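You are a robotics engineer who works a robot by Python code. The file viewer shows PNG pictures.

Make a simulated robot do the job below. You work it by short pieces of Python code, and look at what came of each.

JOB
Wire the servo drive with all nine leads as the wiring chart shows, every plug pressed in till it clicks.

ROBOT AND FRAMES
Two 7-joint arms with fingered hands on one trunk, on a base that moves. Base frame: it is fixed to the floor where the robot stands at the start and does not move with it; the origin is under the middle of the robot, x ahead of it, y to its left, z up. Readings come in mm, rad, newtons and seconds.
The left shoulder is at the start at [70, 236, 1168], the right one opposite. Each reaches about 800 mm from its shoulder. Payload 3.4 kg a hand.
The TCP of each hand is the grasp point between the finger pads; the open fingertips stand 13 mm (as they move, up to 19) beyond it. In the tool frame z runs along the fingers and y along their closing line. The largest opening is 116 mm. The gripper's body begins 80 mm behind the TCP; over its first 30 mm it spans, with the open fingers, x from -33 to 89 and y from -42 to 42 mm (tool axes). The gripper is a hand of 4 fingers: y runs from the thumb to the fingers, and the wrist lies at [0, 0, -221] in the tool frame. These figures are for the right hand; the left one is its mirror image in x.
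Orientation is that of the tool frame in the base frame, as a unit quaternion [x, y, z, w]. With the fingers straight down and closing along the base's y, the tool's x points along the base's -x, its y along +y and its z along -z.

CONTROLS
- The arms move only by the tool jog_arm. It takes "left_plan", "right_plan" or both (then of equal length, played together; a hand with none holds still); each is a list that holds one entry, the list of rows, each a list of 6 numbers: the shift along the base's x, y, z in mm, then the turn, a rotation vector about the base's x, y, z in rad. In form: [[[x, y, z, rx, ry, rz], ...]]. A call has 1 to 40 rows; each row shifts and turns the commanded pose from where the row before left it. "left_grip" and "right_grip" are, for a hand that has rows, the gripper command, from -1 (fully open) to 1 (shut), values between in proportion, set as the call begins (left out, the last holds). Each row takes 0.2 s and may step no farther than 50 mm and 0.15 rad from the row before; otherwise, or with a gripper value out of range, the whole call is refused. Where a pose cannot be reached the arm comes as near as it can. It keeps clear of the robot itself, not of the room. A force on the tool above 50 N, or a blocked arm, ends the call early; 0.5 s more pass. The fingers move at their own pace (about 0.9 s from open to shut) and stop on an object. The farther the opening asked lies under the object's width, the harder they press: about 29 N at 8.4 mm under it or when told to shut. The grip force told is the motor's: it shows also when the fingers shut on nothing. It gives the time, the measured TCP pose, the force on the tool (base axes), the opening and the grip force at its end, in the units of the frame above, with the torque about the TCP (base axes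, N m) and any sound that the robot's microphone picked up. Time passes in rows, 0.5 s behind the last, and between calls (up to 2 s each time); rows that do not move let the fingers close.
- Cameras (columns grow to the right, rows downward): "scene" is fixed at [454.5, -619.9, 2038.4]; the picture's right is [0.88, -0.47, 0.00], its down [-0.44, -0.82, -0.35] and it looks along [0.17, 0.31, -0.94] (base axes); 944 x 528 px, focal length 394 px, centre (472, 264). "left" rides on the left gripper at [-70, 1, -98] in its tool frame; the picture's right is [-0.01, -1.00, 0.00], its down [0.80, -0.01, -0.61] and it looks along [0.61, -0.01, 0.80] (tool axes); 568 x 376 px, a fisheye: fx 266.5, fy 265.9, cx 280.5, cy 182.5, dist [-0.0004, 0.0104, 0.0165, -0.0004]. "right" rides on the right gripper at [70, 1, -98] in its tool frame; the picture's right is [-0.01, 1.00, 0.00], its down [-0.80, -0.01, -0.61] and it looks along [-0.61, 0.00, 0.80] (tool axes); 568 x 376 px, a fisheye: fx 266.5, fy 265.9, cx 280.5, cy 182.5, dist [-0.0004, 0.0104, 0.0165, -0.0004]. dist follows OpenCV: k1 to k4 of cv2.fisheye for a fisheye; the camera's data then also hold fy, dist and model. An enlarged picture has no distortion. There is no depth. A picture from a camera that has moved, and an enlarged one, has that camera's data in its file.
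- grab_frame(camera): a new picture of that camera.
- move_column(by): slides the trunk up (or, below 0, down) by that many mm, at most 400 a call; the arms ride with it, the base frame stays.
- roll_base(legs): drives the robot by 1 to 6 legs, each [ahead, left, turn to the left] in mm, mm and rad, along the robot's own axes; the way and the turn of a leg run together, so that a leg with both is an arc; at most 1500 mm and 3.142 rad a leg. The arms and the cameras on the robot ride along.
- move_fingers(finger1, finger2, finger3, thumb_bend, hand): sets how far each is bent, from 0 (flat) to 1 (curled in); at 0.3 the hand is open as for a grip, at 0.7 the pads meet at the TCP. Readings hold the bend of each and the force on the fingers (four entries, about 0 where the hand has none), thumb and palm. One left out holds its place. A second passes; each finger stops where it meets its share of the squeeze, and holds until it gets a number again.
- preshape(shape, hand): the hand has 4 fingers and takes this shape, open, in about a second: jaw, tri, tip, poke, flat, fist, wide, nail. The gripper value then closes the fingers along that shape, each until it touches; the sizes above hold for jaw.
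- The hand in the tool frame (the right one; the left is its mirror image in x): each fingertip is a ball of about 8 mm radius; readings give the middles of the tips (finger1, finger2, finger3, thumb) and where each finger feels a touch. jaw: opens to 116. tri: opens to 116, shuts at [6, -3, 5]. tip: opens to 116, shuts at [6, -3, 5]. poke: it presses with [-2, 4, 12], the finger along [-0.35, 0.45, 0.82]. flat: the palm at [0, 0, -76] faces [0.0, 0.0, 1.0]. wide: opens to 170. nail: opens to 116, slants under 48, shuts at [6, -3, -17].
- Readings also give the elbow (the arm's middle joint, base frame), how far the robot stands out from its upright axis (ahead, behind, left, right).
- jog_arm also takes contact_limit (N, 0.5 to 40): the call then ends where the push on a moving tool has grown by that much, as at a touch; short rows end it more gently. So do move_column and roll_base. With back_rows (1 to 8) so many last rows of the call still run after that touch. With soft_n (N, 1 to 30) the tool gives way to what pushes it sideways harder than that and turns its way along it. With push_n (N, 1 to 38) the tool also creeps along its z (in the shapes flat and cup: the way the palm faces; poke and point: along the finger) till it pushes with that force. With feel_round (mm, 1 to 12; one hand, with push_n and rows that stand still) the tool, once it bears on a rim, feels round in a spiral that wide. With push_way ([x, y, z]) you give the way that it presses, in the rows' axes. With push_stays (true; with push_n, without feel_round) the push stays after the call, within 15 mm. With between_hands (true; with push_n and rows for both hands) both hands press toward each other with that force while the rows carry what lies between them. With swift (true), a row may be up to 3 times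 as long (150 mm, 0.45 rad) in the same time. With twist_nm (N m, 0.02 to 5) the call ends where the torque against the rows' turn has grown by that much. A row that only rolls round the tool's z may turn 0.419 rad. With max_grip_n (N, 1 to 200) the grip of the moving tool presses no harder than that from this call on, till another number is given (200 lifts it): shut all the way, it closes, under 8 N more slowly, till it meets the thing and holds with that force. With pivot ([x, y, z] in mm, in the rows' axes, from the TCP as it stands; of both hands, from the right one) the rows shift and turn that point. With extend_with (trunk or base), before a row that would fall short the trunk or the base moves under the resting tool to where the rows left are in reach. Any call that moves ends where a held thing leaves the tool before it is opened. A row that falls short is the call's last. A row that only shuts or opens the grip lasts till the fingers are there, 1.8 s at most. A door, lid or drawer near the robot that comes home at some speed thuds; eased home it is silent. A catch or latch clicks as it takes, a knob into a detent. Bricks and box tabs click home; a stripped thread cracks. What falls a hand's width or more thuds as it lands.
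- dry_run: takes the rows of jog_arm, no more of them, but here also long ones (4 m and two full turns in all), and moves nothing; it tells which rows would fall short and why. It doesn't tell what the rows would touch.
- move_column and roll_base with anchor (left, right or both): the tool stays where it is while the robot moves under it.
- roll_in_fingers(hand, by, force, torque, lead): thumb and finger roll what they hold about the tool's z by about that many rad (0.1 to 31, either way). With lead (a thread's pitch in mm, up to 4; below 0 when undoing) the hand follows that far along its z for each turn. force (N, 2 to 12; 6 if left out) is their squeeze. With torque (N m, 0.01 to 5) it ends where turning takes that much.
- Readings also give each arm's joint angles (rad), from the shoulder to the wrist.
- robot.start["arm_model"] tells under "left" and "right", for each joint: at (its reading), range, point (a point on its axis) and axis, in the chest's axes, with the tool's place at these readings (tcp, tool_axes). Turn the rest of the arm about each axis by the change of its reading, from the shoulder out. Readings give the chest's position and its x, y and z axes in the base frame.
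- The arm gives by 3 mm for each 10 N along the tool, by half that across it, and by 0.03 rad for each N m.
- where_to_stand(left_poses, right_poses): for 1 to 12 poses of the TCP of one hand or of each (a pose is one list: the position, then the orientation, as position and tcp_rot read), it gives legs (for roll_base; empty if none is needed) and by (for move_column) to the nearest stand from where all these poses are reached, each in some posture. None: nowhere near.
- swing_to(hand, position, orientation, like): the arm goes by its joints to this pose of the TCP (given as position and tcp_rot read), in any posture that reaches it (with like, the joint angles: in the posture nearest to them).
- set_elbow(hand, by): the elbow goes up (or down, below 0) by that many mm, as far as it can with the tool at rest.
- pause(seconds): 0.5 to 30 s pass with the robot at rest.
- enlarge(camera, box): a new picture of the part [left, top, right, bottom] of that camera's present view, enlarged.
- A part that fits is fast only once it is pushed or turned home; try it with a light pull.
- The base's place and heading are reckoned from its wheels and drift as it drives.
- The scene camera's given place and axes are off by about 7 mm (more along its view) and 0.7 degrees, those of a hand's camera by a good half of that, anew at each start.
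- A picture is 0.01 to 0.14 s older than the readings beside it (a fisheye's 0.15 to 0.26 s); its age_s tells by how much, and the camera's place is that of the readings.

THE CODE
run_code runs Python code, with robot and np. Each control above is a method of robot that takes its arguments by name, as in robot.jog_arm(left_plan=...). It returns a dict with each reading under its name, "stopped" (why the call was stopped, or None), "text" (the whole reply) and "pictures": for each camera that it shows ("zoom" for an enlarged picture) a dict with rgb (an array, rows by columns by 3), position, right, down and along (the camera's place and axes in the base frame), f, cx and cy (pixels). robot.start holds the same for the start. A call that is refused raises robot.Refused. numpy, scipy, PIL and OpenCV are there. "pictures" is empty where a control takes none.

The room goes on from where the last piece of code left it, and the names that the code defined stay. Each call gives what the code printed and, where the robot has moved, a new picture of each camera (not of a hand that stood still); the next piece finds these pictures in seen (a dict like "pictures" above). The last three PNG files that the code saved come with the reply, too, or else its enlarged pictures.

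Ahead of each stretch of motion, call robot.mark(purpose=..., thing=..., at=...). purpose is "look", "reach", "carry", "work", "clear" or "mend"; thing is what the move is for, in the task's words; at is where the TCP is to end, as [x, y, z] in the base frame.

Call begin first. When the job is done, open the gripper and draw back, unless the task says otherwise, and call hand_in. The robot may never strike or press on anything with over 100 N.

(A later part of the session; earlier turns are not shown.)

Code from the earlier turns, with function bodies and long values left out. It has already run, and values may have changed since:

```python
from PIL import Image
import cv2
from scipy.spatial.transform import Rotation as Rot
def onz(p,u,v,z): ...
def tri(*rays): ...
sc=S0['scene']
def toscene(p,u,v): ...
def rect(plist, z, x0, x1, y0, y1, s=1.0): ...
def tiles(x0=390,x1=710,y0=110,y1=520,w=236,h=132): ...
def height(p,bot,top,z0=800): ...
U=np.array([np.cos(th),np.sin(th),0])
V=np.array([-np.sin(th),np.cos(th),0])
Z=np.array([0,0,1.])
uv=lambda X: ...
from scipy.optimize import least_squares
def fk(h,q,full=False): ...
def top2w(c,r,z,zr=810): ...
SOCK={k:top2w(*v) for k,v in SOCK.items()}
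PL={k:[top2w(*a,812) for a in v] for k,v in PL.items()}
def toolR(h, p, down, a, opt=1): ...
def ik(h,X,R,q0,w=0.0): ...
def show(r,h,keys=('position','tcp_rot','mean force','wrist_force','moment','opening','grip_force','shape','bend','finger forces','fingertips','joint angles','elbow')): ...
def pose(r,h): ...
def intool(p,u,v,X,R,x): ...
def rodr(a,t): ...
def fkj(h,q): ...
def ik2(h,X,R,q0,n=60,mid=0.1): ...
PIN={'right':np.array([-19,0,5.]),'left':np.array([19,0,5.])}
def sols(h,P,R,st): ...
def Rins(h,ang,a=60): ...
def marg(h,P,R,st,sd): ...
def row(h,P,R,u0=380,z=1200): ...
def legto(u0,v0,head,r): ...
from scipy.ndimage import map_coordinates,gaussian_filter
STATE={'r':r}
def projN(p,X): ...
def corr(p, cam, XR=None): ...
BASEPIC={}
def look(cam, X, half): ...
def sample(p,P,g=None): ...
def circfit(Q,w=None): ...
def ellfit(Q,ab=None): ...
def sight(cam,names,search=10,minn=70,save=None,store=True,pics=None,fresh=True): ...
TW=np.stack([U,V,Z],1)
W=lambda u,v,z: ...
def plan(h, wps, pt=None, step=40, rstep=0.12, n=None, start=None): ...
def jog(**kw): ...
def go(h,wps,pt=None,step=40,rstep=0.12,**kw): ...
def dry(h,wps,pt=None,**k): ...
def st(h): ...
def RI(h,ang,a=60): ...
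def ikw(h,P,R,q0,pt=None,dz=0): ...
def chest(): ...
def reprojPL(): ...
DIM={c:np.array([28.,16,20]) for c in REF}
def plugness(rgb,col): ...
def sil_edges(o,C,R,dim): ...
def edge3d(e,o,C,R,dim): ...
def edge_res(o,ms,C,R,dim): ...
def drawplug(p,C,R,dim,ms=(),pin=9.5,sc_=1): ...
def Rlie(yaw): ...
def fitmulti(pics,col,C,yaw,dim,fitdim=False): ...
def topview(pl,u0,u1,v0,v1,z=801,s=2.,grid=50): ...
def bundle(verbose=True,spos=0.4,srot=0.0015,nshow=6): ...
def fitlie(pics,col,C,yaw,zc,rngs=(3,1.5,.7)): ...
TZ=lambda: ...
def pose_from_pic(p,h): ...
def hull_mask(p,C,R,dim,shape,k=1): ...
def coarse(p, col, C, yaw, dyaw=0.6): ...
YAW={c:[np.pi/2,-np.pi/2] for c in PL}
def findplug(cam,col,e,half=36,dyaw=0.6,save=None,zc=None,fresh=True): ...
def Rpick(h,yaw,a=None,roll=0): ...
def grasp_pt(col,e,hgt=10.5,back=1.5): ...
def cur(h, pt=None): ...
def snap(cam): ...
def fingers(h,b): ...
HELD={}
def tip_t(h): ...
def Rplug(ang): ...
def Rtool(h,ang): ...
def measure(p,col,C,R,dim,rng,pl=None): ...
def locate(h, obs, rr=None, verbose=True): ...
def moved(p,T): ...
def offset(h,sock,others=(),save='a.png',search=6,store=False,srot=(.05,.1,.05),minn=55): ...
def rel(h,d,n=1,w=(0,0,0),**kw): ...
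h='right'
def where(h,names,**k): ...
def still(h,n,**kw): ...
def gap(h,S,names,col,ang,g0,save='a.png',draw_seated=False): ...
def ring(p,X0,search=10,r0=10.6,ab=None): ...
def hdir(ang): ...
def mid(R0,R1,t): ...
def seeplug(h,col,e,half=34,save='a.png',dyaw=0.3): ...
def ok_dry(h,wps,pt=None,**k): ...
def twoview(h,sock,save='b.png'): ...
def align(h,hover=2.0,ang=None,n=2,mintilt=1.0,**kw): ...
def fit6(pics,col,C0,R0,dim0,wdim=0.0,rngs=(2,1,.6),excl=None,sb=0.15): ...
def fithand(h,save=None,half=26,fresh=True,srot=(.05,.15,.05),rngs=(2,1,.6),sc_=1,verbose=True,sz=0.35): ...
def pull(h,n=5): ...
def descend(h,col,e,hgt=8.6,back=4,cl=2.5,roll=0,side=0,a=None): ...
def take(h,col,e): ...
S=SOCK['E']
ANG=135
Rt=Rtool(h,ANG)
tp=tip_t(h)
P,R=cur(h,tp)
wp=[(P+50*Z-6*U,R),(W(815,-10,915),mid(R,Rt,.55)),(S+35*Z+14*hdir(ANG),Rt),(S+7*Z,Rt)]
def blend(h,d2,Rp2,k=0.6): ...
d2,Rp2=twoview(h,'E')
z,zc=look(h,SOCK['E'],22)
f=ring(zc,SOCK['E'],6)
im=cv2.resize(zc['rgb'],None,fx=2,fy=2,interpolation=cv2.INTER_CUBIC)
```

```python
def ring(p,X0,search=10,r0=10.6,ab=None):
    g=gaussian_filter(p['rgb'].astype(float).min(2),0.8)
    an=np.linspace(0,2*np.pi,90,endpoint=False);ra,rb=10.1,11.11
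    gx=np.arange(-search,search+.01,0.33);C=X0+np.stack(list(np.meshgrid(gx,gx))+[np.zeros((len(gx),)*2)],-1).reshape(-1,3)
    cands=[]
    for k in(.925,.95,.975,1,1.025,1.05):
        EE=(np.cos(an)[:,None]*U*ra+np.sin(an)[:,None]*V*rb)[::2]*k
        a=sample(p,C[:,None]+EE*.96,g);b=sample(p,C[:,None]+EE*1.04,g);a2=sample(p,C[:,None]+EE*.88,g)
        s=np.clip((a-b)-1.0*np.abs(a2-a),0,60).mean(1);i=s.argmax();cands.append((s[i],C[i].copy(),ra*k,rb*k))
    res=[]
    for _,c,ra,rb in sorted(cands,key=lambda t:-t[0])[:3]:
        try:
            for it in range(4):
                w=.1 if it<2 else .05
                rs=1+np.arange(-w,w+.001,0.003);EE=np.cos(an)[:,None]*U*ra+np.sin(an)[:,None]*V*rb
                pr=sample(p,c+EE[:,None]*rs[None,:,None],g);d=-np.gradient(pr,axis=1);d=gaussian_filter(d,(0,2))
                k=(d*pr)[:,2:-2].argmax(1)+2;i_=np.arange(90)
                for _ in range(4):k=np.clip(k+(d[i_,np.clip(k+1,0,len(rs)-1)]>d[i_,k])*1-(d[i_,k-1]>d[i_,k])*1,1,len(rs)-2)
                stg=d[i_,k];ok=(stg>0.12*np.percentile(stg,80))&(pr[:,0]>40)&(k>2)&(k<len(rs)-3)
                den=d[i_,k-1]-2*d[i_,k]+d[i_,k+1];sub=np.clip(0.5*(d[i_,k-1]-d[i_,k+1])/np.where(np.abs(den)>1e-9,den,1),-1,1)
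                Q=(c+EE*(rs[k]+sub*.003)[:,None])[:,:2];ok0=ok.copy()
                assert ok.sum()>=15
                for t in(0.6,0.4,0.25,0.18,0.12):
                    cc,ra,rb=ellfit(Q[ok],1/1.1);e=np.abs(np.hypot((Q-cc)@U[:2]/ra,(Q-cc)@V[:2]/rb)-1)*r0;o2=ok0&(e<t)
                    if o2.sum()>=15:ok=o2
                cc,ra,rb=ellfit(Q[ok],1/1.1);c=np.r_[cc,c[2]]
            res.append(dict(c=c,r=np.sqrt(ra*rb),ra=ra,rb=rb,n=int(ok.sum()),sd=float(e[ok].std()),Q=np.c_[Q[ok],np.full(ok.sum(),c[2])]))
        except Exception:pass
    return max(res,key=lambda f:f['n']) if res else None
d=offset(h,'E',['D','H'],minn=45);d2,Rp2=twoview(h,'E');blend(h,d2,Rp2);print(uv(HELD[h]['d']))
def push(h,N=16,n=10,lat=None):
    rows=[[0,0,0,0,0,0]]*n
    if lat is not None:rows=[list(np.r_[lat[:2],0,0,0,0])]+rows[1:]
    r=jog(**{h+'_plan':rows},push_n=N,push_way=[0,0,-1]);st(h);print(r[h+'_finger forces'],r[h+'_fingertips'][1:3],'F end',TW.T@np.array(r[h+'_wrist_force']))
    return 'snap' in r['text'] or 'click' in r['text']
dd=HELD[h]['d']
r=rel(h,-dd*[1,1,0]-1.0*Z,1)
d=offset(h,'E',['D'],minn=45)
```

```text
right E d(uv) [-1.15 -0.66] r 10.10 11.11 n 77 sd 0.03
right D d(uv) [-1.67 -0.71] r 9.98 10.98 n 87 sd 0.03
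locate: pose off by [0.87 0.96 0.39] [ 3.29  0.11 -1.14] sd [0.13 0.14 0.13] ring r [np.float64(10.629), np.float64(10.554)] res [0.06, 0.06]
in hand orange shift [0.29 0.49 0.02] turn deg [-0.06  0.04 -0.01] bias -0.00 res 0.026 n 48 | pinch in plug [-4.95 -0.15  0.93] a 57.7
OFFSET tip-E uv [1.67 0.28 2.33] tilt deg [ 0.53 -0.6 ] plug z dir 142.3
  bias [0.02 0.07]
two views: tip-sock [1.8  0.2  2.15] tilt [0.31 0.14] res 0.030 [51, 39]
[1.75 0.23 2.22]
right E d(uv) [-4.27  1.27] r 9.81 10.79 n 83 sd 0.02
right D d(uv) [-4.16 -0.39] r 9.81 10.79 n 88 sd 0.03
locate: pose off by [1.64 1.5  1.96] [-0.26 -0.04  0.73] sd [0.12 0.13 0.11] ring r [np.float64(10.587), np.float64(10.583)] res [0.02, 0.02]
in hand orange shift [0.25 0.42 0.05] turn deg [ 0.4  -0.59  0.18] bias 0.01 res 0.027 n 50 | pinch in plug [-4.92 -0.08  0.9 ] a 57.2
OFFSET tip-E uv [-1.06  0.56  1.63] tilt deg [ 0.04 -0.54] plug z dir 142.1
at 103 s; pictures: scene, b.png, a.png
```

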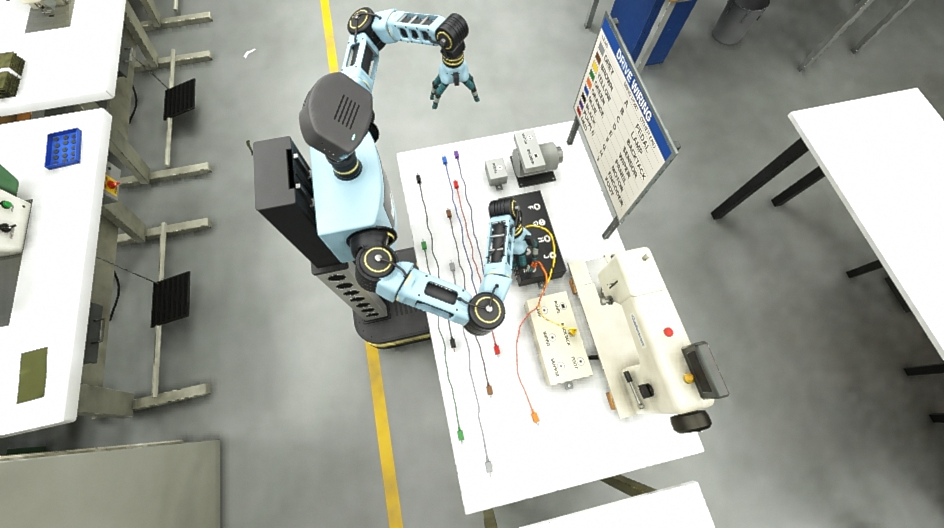

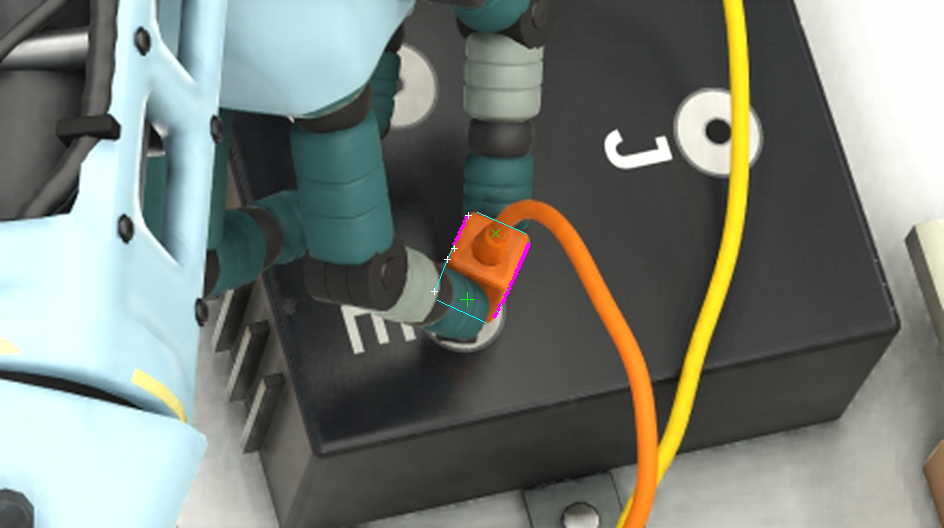

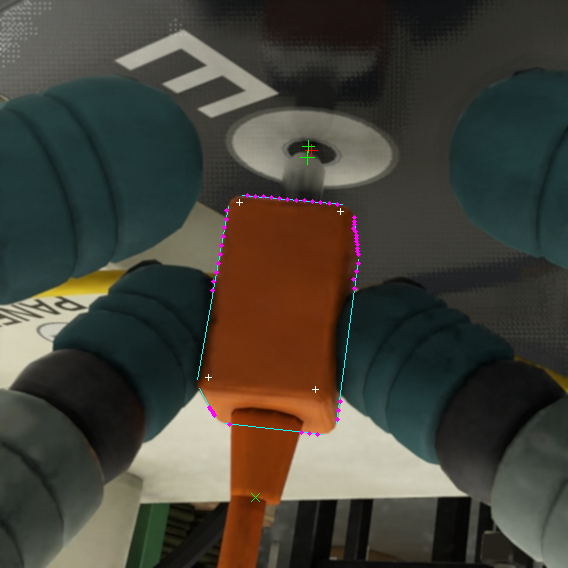

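```python
def settle(s=0.5):STATE['r']=robot.pause(seconds=s)
settle()
d=offset(h,'E',['D'],minn=45)
if np.linalg.norm(d[:2])<1.0:
    ok=push(h,16,10,-d);print('snap',ok)
    snap(h);z,p=look(h,S+15*Z,36);Image.fromarray(p['rgb']).save('b.png')
```

```text
right E d(uv) [-3.29  1.29] r 9.87 10.86 n 80 sd 0.02
right D d(uv) [-3.19 -0.03] r 9.87 10.86 n 82 sd 0.02
locate: pose off by [1.21 0.89 1.54] [-0.29 -0.03  0.63] sd [0.12 0.13 0.11] ring r [np.float64(10.588), np.float64(10.585)] res [0.02, 0.02]
in hand orange shift [0.28 0.45 0.03] turn deg [-0.38  0.35 -0.14] bias -0.00 res 0.030 n 50 | pinch in plug [-4.94 -0.11  0.91] a 57.5
OFFSET tip-E uv [-1.34 -0.36  1.17] tilt deg [ 0.39 -0.65] plug z dir 142.4
at 104 s; pictures: scene, a.png
```

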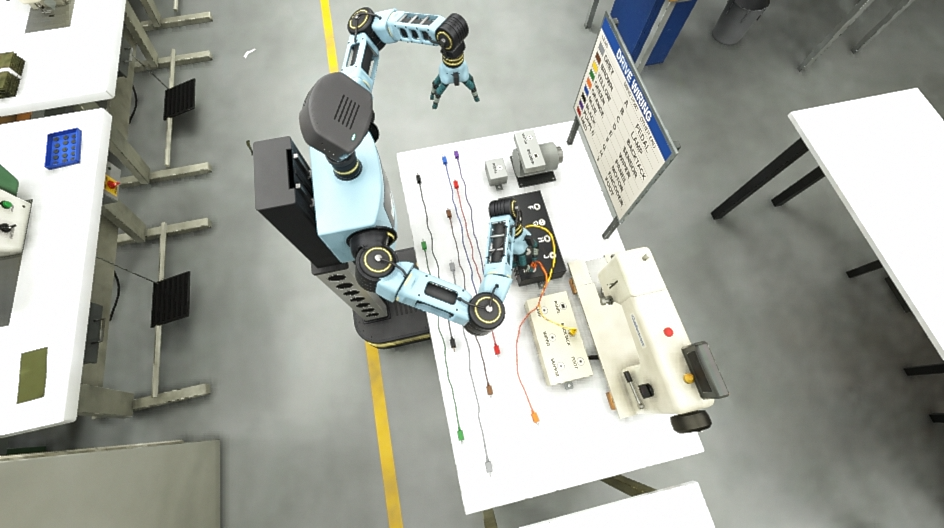

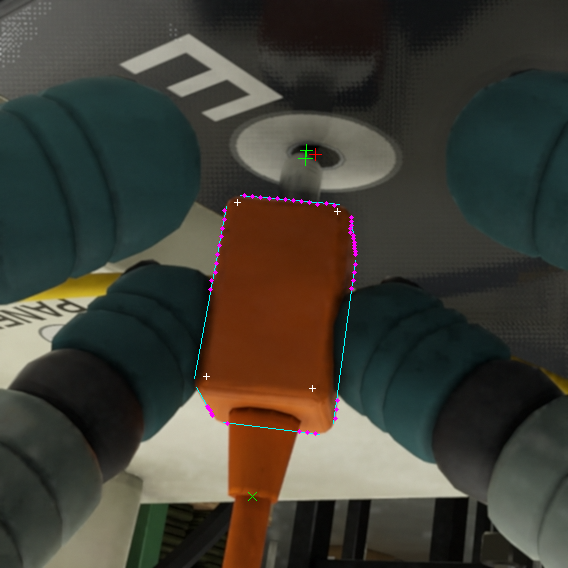

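```python
r=rel(h,-d*[1,1,0],1)
ok=push(h,16,10);print('snap',ok)
snap(h);z,p=look(h,S+15*Z,36);Image.fromarray(p['rgb']).save('b.png')
```

```text
t 106.6 right pinch uv [ 891.55 -106.72  882.53] z [ 0.31 -0.45 -0.84] y [ 0.67  0.73 -0.14] F [-0.   -0.19  7.97] q [ 1.26  0.66 -1.55  1.88  0.81 -1.82  0.32] elbow [ 676.19 -271.17 1097.2 ] chest 1164.2
[5.6, 8.3, 9.3, 0.0, 0.0, 0.0] [[-18.4, 3.4, -1.1], [-18.6, -18.8, 4.4]] F end [ 1.82 -0.22 13.7 ]
snap False
at 107 s; pictures: scene, right, b.png
```

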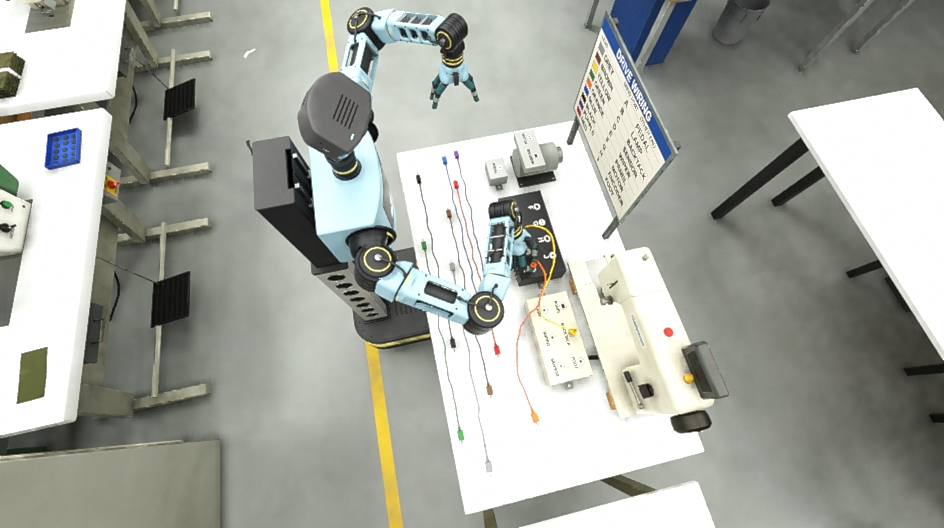

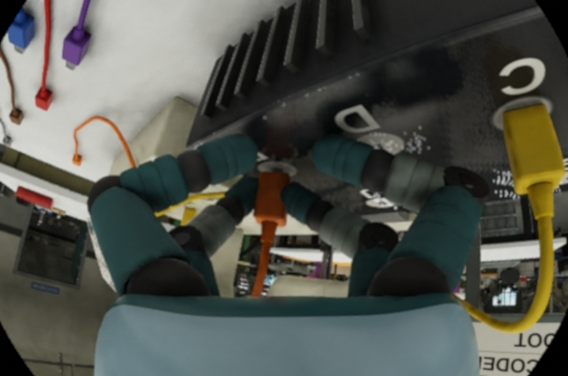

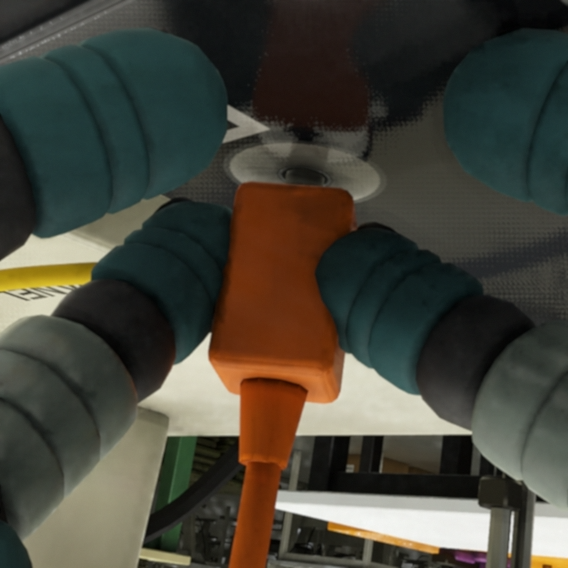

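```python
def rel(h,d,n=1,w=(0,0,0),tail=0,**kw):
    return jog(**{h+'_plan':[list(np.r_[np.array(d,float)/n,np.array(w,float)/n])]*n+[[0,0,0,0,0,0]]*tail},**kw)
def moveto(h,P,R,Pnow=None,Rnow=None,n=3,tail=2,**kw):
    # bring the pinch point to P (true), orientation R; repeats if the call is cut short by a lost touch
    P0,R0=cur(h);off=np.zeros(3) if Pnow is None else Pnow-P0
    for i in range(3):
        P1,R1=cur(h);w=Rot.from_matrix(R@R1.T).as_rotvec()
        dx=P-(P1+off)+(R1-R)@PIN[h];m=max(n,int(np.ceil(np.linalg.norm(w)/0.1)))
        r=rel(h,dx,m,w,tail,**kw)
        if not(r['stopped'] and 'left the tool' in r['stopped']):break
    return r
robot.mark(purpose='mend',thing='orange plug into port E',at=list(pose(STATE['r'],h)[0]+25*Z))
r=fingers(h,0.57)
Rl=TW@Rins(h,140,58)
Pt,Rt_,T=where(h,['D']);print(uv(Pt-S))
r=moveto(h,S+41*Z,Rl,Pt);st(h)
Pt=gap(h,S,['D','H'],'orange',142,4)
```

```text
t 107.9 None ff [2.3, 8.6, 0.0, 0.0, 0.1, 0.0] tips [[-19.4, 28.5, 1.3], [-18.5, -28.0, 5.1]] touch [[24.3, 13.1, -11.0], [-14.4, 29.6, 10.1], None, None] grip 5.8 F [ 1.12 -0.12  9.73]
locate: pose off by [0. 0. 0.] [0. 0. 0.] sd [2.5 2.5 2.5] ring r [] res []
[ 1.73  4.37 11.2 ]
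!! stopped in row 3 (right hand): the held thing left the tool; the commanded pose is now the measured one ['stopped in row 3 (right hand): the held thing left the tool; the commanded pose is now the measured one']
t 110.0 right pinch uv [ 888.97 -111.95  909.41] z [ 0.41 -0.34 -0.85] y [0.64 0.77 0.  ] F [ 0.02 -0.12  0.41] q [ 1.27  0.81 -1.48  2.06  0.8  -1.75  0.32] elbow [ 659.09 -300.98 1103.6 ] chest 1164.8
right D d(uv) [ 0.51 -1.15] r 10.19 11.21 n 86 sd 0.03
right H d(uv) [ 2.21 -0.64] r 10.29 11.32 n 73 sd 0.03
locate: pose off by [ 0.95  0.82 -1.08] [-1.05  2.69 -0.76] sd [0.25 0.18 0.25] ring r [np.float64(10.544), np.float64(10.612)] res [0.04, 0.04]
pinch rel socket [ 0.69  0.37 38.67] plug front rel socket [-0.55  1.3   4.8 ] axis [ 0.03 -0.05 -1.  ] res 0.049 61
at 110 s; pictures: scene, right, a.png
```

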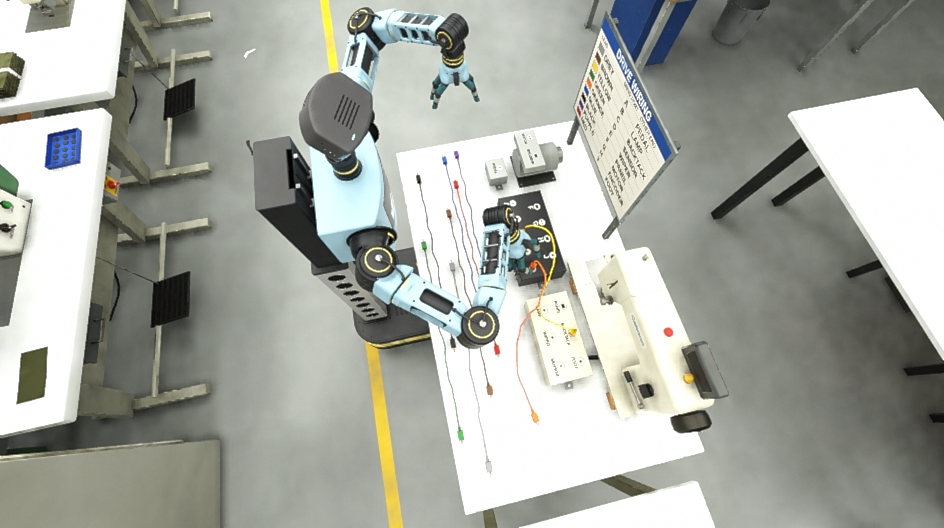

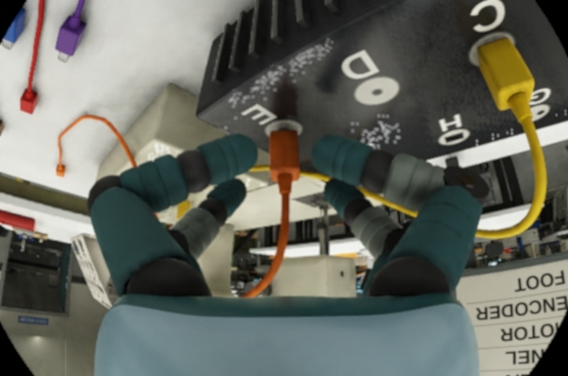

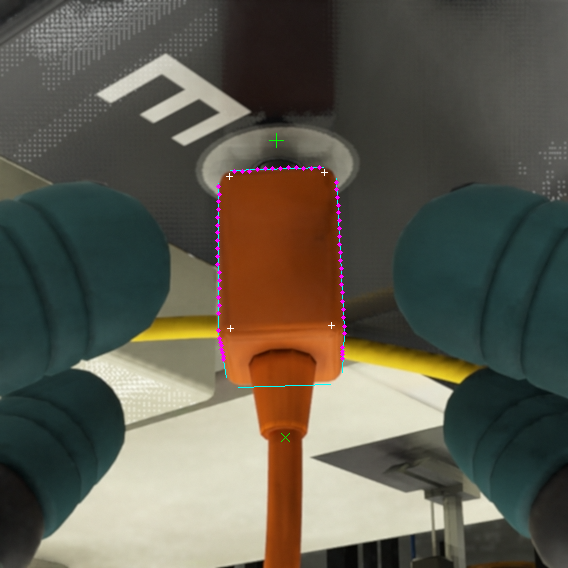

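```python
r=fingers(h,0.70)
robot.mark(purpose='work',thing='orange plug into port E',at=list(pose(STATE['r'],h)[0]-6*Z))
ok=push(h,16,9);print('snap',ok)
snap(h);z,p=look(h,S+20*Z,36);Image.fromarray(p['rgb']).save('b.png')
```

```text
t 111.4 None ff [0.1, 3.1, 3.0, 0.0, 0.0, 0.0] tips [[-19.1, 8.9, 4.8], [-19.3, -10.0, 5.3]] touch [None, [-16.7, 2.6, 6.3], [-17.6, -1.9, 6.0], None] grip 3.2 F [0.14 0.07 0.2 ]
!! None ['heard: snap']
t 113.5 right pinch uv [ 888.49 -113.5   904.24] z [ 0.41 -0.35 -0.84] y [0.64 0.77 0.  ] F [ 0.27 -0.68  9.69] q [ 1.25  0.8  -1.49  2.05  0.77 -1.74  0.33] elbow [ 657.6  -300.46 1099.8 ] chest 1163.9
[0.0, 5.7, 7.5, 0.0, 0.0, 0.1] [[-19.1, 8.4, 6.4], [-18.3, -8.4, 6.2]] F end [ 1.85 -2.19 12.6 ]
snap True
at 113 s; pictures: scene, right, b.png
```

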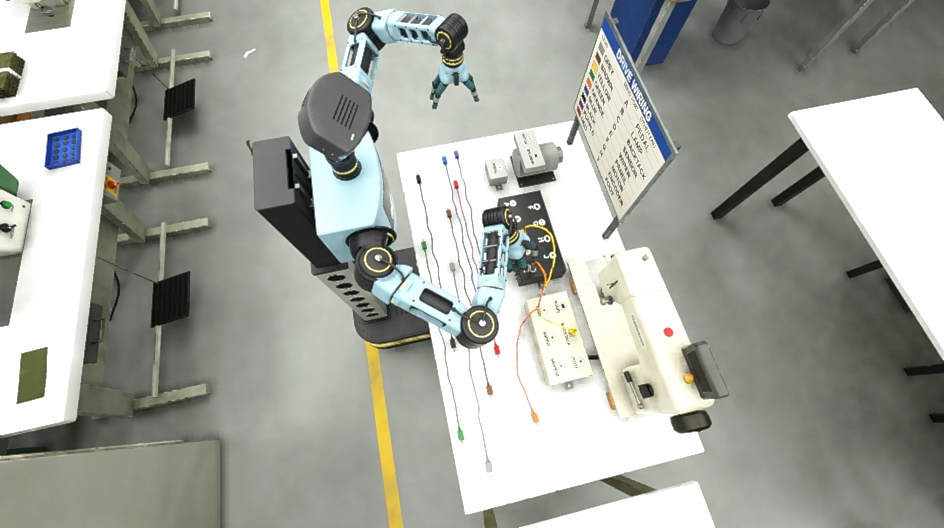

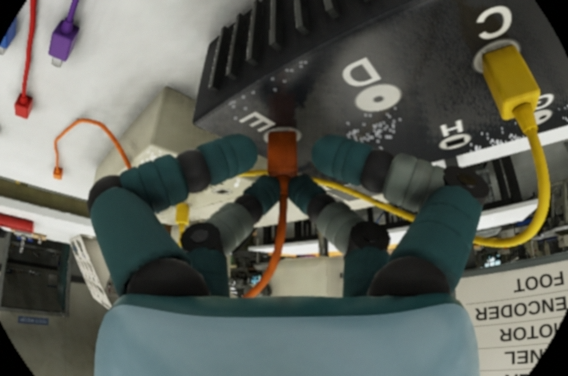

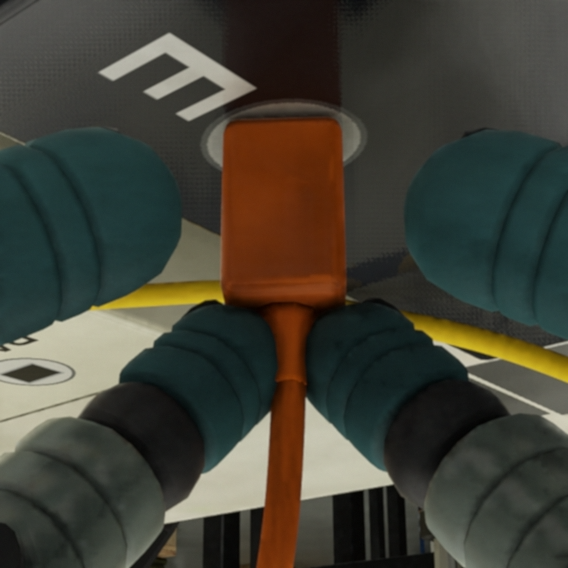

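```python
robot.mark(purpose='work',thing='light pull on the orange plug',at=list(pose(STATE['r'],h)[0]+6*Z))
r=rel(h,9*Z,3);print(TW.T@np.array(r[h+'_wrist_force']),r[h+'_finger forces'])
robot.mark(purpose='clear',thing='orange plug',at=list(pose(STATE['r'],h)[0]))
r=fingers(h,0.61);print(r[h+'_fingertips'])
Pt=gap(h,S,['D','H'],'orange',142,0)
PL['orange'][1]=onz(corr(sc,'scene'),535,416,808)
p,im=findplug('scene','orange',1,half=60,save='b.png')
```

```text
!! stopped in row 3 (right hand): the held thing left the tool; the commanded pose is now the measured one ['stopped in row 3 (right hand): the held thing left the tool; the commanded pose is now the measured one']
[ 1.17 -0.09  3.3 ] [0.0, 2.5, 0.3, 0.0, 0.0, 0.0]
t 115.7 None ff [0.0, 0.1, 0.0, 0.1, 0.1, 0.0] tips [[-18.5, 21.5, 5.2], [-18.3, -21.0, 5.5]] touch None grip 0.0 F [0.27 0.13 0.93]
[[19.0, 18.0, -19.1], [-18.5, 21.5, 5.2], [-18.3, -21.0, 5.5], [19.2, -18.8, -17.6]]
right D d(uv) [-1.47  0.51] r 10.03 11.03 n 90 sd 0.02
right H d(uv) [-2.02  0.21] r 10.01 11.01 n 80 sd 0.02
locate: pose off by [ 0.68 -0.28  0.64] [-0.01  0.05  0.63] sd [0.22 0.16 0.21] ring r [np.float64(10.602), np.float64(10.582)] res [0.01, 0.01]
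pinch rel socket [-0.01  0.94 35.61] plug front rel socket [-1.03  0.66  1.39] axis [ 0.04 -0.   -1.  ] res 0.031 64
orange R scene uv [ 784.61 -538.42  807.58] yaw -82.5 score 0.76 res 0.07 n 77
at 116 s; pictures: scene, a.png, b.png
```

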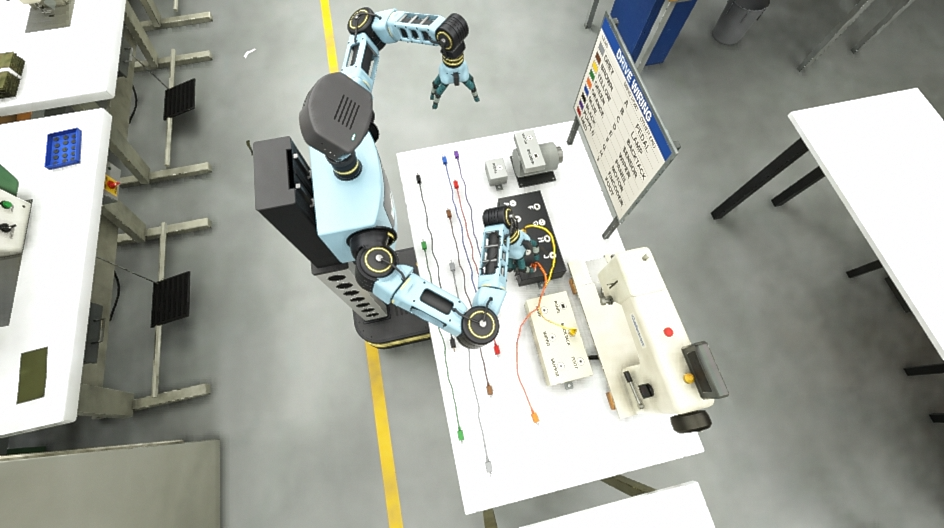

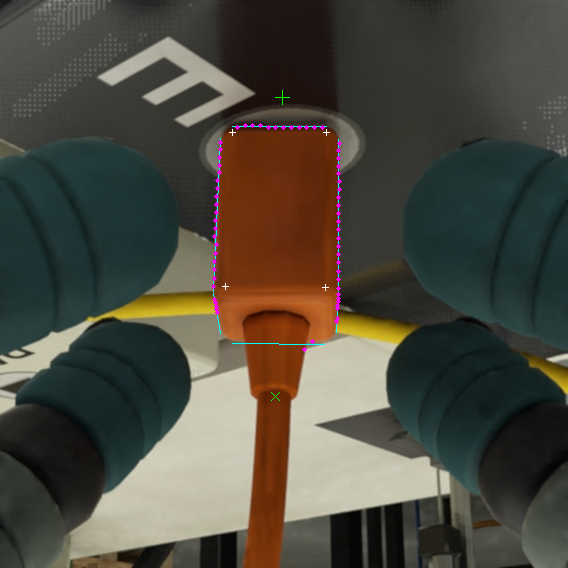

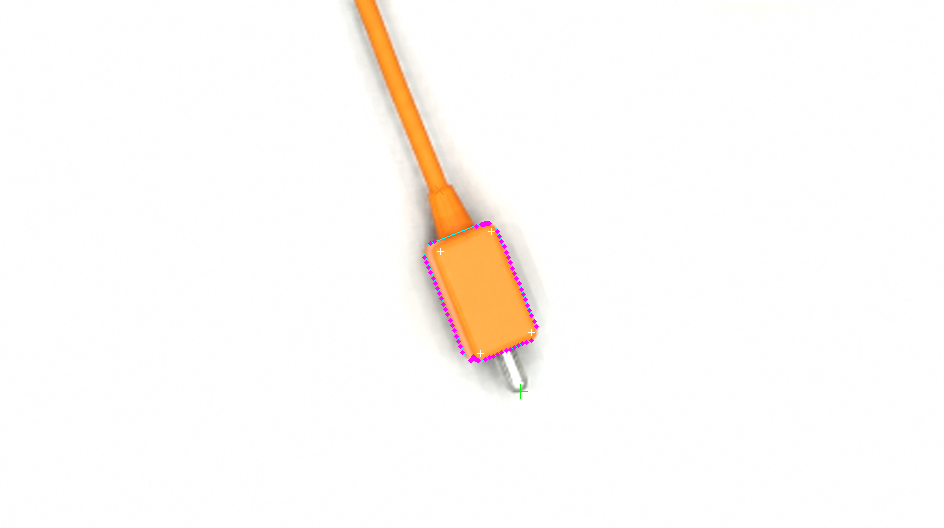

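```python
def seatfit(p,col,S,ang,g0=0.5,excl=None):
    dim=DIM[col];L=dim[0]/2;R0=Rplug(ang);pl=plugness(p['rgb'],col);x=np.r_[g0,np.zeros(6)]
    def ps_(y):
        R=R0@Rot.from_rotvec(y[1:4]).as_matrix();return S+y[5]*U+y[6]*V-R[:,0]*(L+y[0]),R,dim
    for rng in(3,1.5,.7,.5):
        ms=measure(p,col,*ps_(x),rng,pl)
        if excl is not None:ms=[m for m in ms if all(np.linalg.norm(np.cross(E-p['position'],m[1]))>9.3 for E in excl)]
        f=lambda y:np.r_[edge_res(p['position'],ms,*ps_(y))-y[4],y[1]*.3,y[2:4]*5,y[4],y[5:7]*2.0,y[0]*.01]
        s=least_squares(f,x,loss='soft_l1',f_scale=0.12);x=s.x
    C,R,_=ps_(x)
    print('%s seat gap %.2f'%(col,x[0]),'lateral',x[5:7],'tilt',np.degrees(TW.T@R[:,0])[:2],'dir %.0f bias %.2f res %.3f n %d'%(np.degrees(np.arctan2(R[:,2]@V,R[:,2]@U)),x[4],np.median(np.abs(s.fun)),len(ms)))
    return x[0],drawplug(p,C,R,dim,ms,0)
def seat(h,sock,col,ang,names,g0=0.5,save='a.png',T=None):
    S=SOCK[sock];Pt=None
    if T is None:Pt,Rt_,T=where(h,names);print('pinch rel socket',uv(Pt-S))
    z,p=look(h,S+16*Z,32);p=moved(p,T)
    g,im=seatfit(p,col,S,ang,g0);Image.fromarray(im).save(save);return Pt,T,g
Pt,T,g=seat(h,'E','orange',142,['D','H'])
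Pt,T,g=seat(h,'C','yellow',180,[],T=T,save='b.png')
```

```text
right D d(uv) [-1.47  0.51] r 10.03 11.03 n 90 sd 0.02
right H d(uv) [-2.02  0.21] r 10.01 11.01 n 83 sd 0.03
locate: pose off by [ 0.66 -0.28  0.66] [-0.03  0.09  0.57] sd [0.22 0.16 0.21] ring r [np.float64(10.603), np.float64(10.577)] res [0.01, 0.01]
pinch rel socket [-0.03  0.94 35.62]
orange seat gap 0.40 lateral [0. 0.] tilt [1.11 1.46] dir 143 bias 0.11 res 0.041 n 77
yellow seat gap 0.39 lateral [-0.04  0.07] tilt [-0.8   0.47] dir -178 bias 0.30 res 0.090 n 78
at 116 s; pictures: a.png, b.png
```

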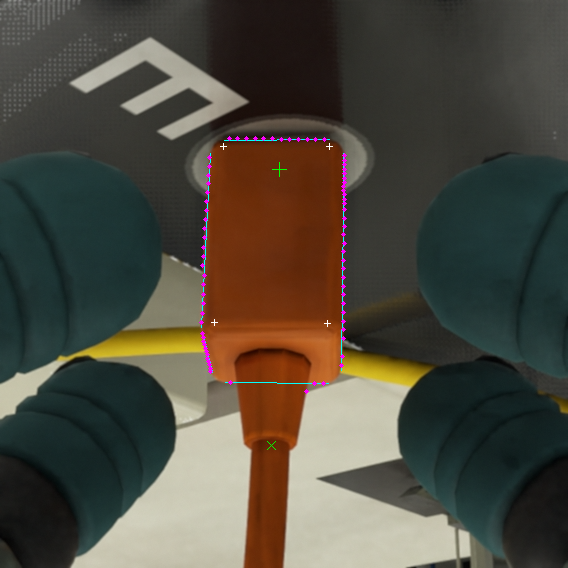

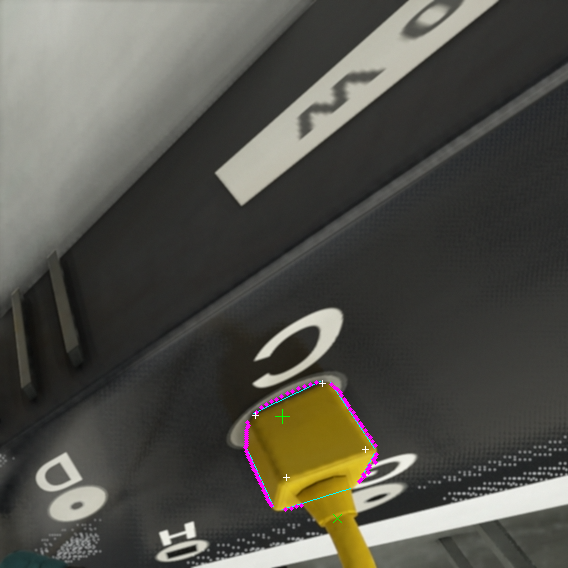

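```python
def go(h,wps,pt=None,step=40,rstep=0.12,tail=2,**kw):
    rows=plan(h,wps,pt,step,rstep)+[[0,0,0,0,0,0]]*tail
    assert len(rows)<=40,len(rows)
    return jog(**{h+'_plan':rows},**kw)
G=grasp_pt('orange',1,9,5);Rg=Rpick(h,YAW['orange'][1]);P,R=cur(h)
wp=[(P+35*hdir(140)+40*Z,R),(W(835,-200,1000),mid(R,Rg,0.3)),(W(800,-450,930),mid(R,Rg,0.8)),(G+26*Z,Rg)]
if ok_dry(h,wp+[(G,Rg)]):
    robot.mark(purpose='reach',thing='orange lead, other plug',at=list(G-Rg@PIN[h]))
    r=go(h,wp);st(h)
    seeplug(h,'orange',1,half=40)
```

```text
26 rows: every row is in reach
t 121.9 right pinch uv [ 782.29 -533.31  834.26] z [ 0.11 -0.86 -0.5 ] y [-0.99 -0.13  0.  ] F [ 0.18  0.13 -0.17] q [ 1.38  1.45 -2.    1.71  0.4  -1.41 -2.54] elbow [ 511.17 -394.31 1142.8 ] chest 1163.6
orange R right uv [ 782.61 -539.25  807.58] yaw -82.5 score 0.85 res 0.06 n 76
  free z [ 782.58 -538.98  808.25] yaw -82.5 res 0.043 n 76 pinch in plug frame [-4.52 -0.3  26.45]
at 122 s; pictures: scene, right, a.png
```

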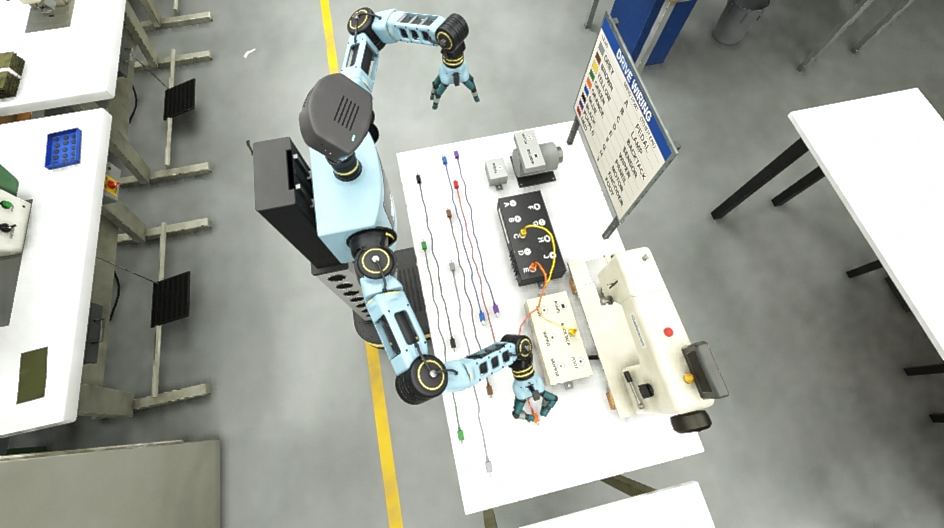

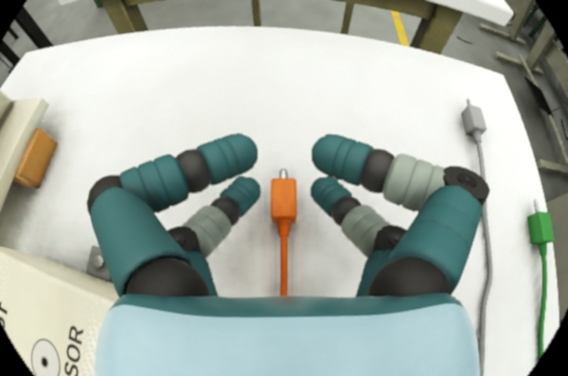

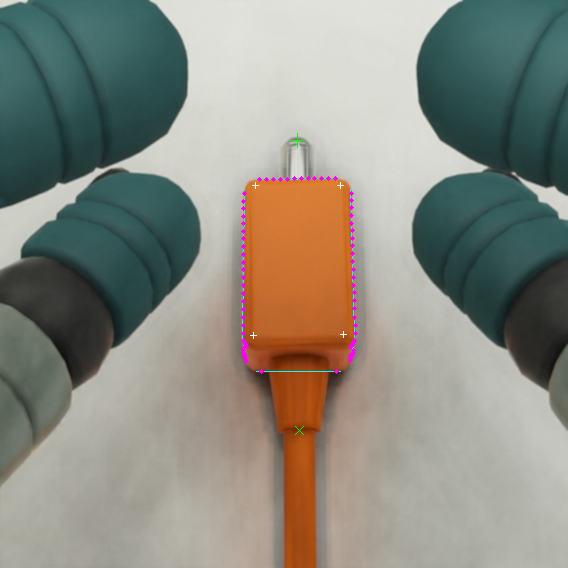

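```python
def descend(h,col,e,hgt=9.4,back=5,cl=2.0,roll=0,side=0,a=None):
    P,R=cur(h);G=grasp_pt(col,e,hgt,back)+side*Rlie(YAW[col][e])[:,1];d=G-P
    w=Rot.from_matrix(Rpick(h,YAW[col][e],a,roll)@R.T).as_rotvec()
    if np.linalg.norm(w)<0.02:w=0*w
    dx=d+(R-Rot.from_rotvec(w).as_matrix()@R)@PIN[h]
    n=max(2,int(np.ceil(abs(d[2])/5)));k=max(1,n//3,int(np.ceil(np.linalg.norm(w)/0.1)))
    rows=[list(np.r_[dx[:2]/k*(i<k),dx[2]/n,w/k*(i<k)]) for i in range(n)]+[[0,0,0,0,0,0]]
    r=jog(**{h+'_plan':rows},contact_limit=cl);st(h);print(r[h+'_finger forces'],r.get(h+'_touch'))
    return r
def grab(h,col,e,b=0.8):
    r=fingers(h,b)
    seeplug(h,col,e,half=30,save='b.png',dyaw=0.15)
    take(h,col,e);fithand(h,fresh=False,srot=(.1,.02,.05),sz=0.6,save='b.png');HELD[h]['pip']=HELD[h]['R'].T@(HELD[h]['pin']-HELD[h]['C'])
r=descend(h,'orange',1)
seeplug(h,'orange',1,half=30,dyaw=0.1)
P,R=cur(h);q=Rlie(YAW['orange'][1]).T@(P-PL['orange'][1])
if max(r[h+'_finger forces'])<1.0 and q[2]<2.6 and abs(q[1])<2.5:grab(h,'orange',1)
```

```text
t 123.6 right pinch uv [ 784.56 -532.48  810.16] z [ 0.11 -0.86 -0.5 ] y [-0.99 -0.13  0.  ] F [-0.78  0.2   0.2 ] q [ 1.33  1.39 -2.02  1.64  0.4  -1.37 -2.47] elbow [ 523.89 -387.8  1132.  ] chest 1163.6
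[0.0, 0.1, 0.1, 0.0, 0.1, 0.1] None
orange R right uv [ 782.83 -539.81  807.58] yaw -82.4 score 0.86 res 0.03 n 77
  free z [ 782.84 -539.84  807.5 ] yaw -82.4 res 0.029 n 77 pinch in plug frame [-5.67  1.61  2.75]
at 124 s; pictures: scene, right, a.png
```

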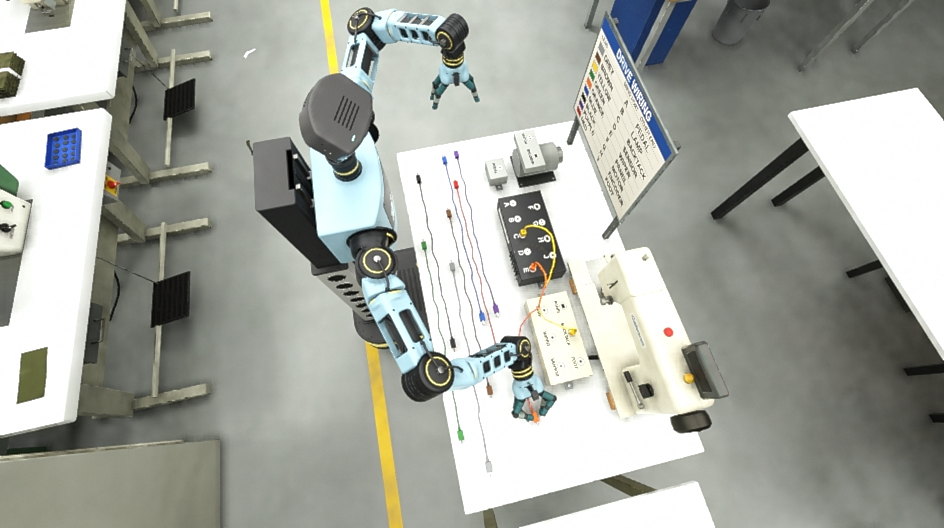

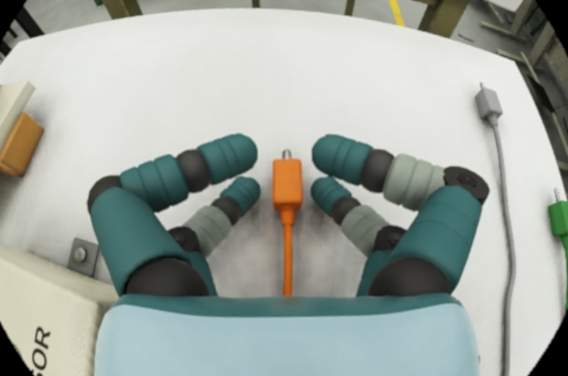

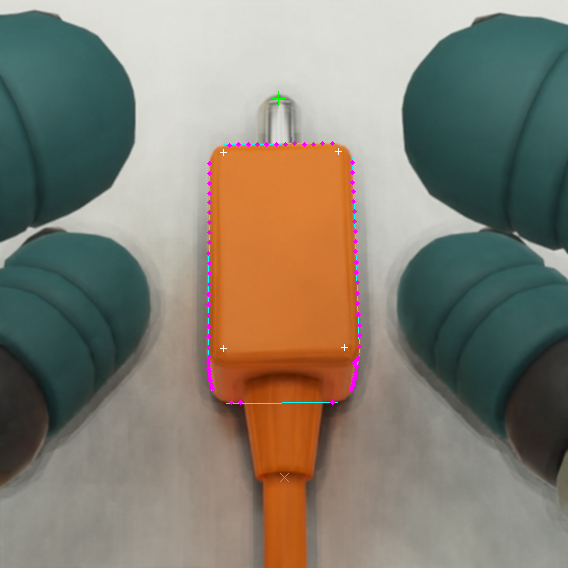

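```python
r=rel(h,-1.6*Z-0.7*U,1,contact_limit=2);print(r[h+'_finger forces'])
grab(h,'orange',1)
S=SOCK['WIPER'];ANG=245;Rt=Rtool(h,ANG);tp=tip_t(h);P,R=cur(h,tp)
wp=[(P+50*Z,R),(W(815,-470,905),mid(R,Rt,.6)),(S+35*Z+14*hdir(ANG),Rt),(S+6*Z,Rt)]
if ok_dry(h,wp,tp,step=35):
    robot.mark(purpose='carry',thing='orange lead to WIPER',at=list(S-Rt@tp))
    r=go(h,wp,tp,step=35);st(h);print(r[h+'_finger forces'],r[h+'_fingertips'])
    d=offset(h,'WIPER',['SENSOR','FOOT'],store=False);d2,Rp2=twoview(h,'WIPER')
```

```text
[0.1, 0.1, 0.0, 0.0, 0.1, 0.0]
t 125.1 None ff [0.1, 8.8, 8.8, 0.0, 0.0, 0.0] tips [[-18.6, 13.9, 3.7], [-19.5, -12.8, 2.7]] touch [None, [-19.0, 8.6, 3.4], [-19.6, -7.5, 2.8], None] grip 8.6 F [ 0.11 -0.11  0.03]
orange R right uv [ 784.41 -538.51  807.58] yaw -82.8 score 0.86 res 0.06 n 66
  free z [ 784.37 -538.07  808.54] yaw -82.8 res 0.025 n 66 pinch in plug frame [-4.52  0.55 -0.95]
in hand orange shift [ 0.03 -0.07 -0.15] turn deg [-0.35 -0.3   0.09] bias 0.01 res 0.010 n 36 | pinch in plug [-6.29  0.07 -0.23] a 59.5
18 rows: every row is in reach
t 129.3 right pinch uv [ 888.77 -330.31  894.12] z [ 0.22  0.46 -0.86] y [-0.9   0.43 -0.  ] F [ 0.37  0.05 -0.46] q [ 1.51  1.35 -1.77  1.25  2.18 -1.19 -2.99] elbow [ 540.23 -386.1  1152.8 ] chest 1165.8
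[0.1, 8.8, 8.8, 0.0, 0.0, 0.0] [[19.0, 18.0, -19.1], [-18.7, 12.6, 2.6], [-19.5, -12.8, 2.7], [19.2, -18.8, -17.6]]
right WIPER d(uv) [-4.03 -3.34] r 9.83 10.81 n 90 sd 0.02
right SENSOR d(uv) [-3.29 -1.11] r 9.89 10.88 n 90 sd 0.02
right FOOT d(uv) [-4.51 -1.02] r 9.88 10.87 n 90 sd 0.03
locate: pose off by [2.59 0.41 1.89] [ 4.12  0.23 -3.56] sd [0.11 0.07 0.1 ] ring r [np.float64(10.559), np.float64(10.575), np.float64(10.566)] res [0.12, 0.1, 0.08]
in hand orange shift [ 0.35 -0.07 -0.01] turn deg [-0.15 -2.01  0.3 ] bias 0.03 res 0.029 n 38 | pinch in plug [-6.65  0.14 -0.21] a 57.5
OFFSET tip-WIPER uv [1.02 0.82 7.95] tilt deg [-0.63 -1.82] plug z dir -115.1
  bias [ 0.05 -0.06]
two views: tip-sock [1.05 1.23 7.81] tilt [-0.89 -1.58] res 0.026 [37, 35]
at 131 s; pictures: scene, right, a.png, b.png
```

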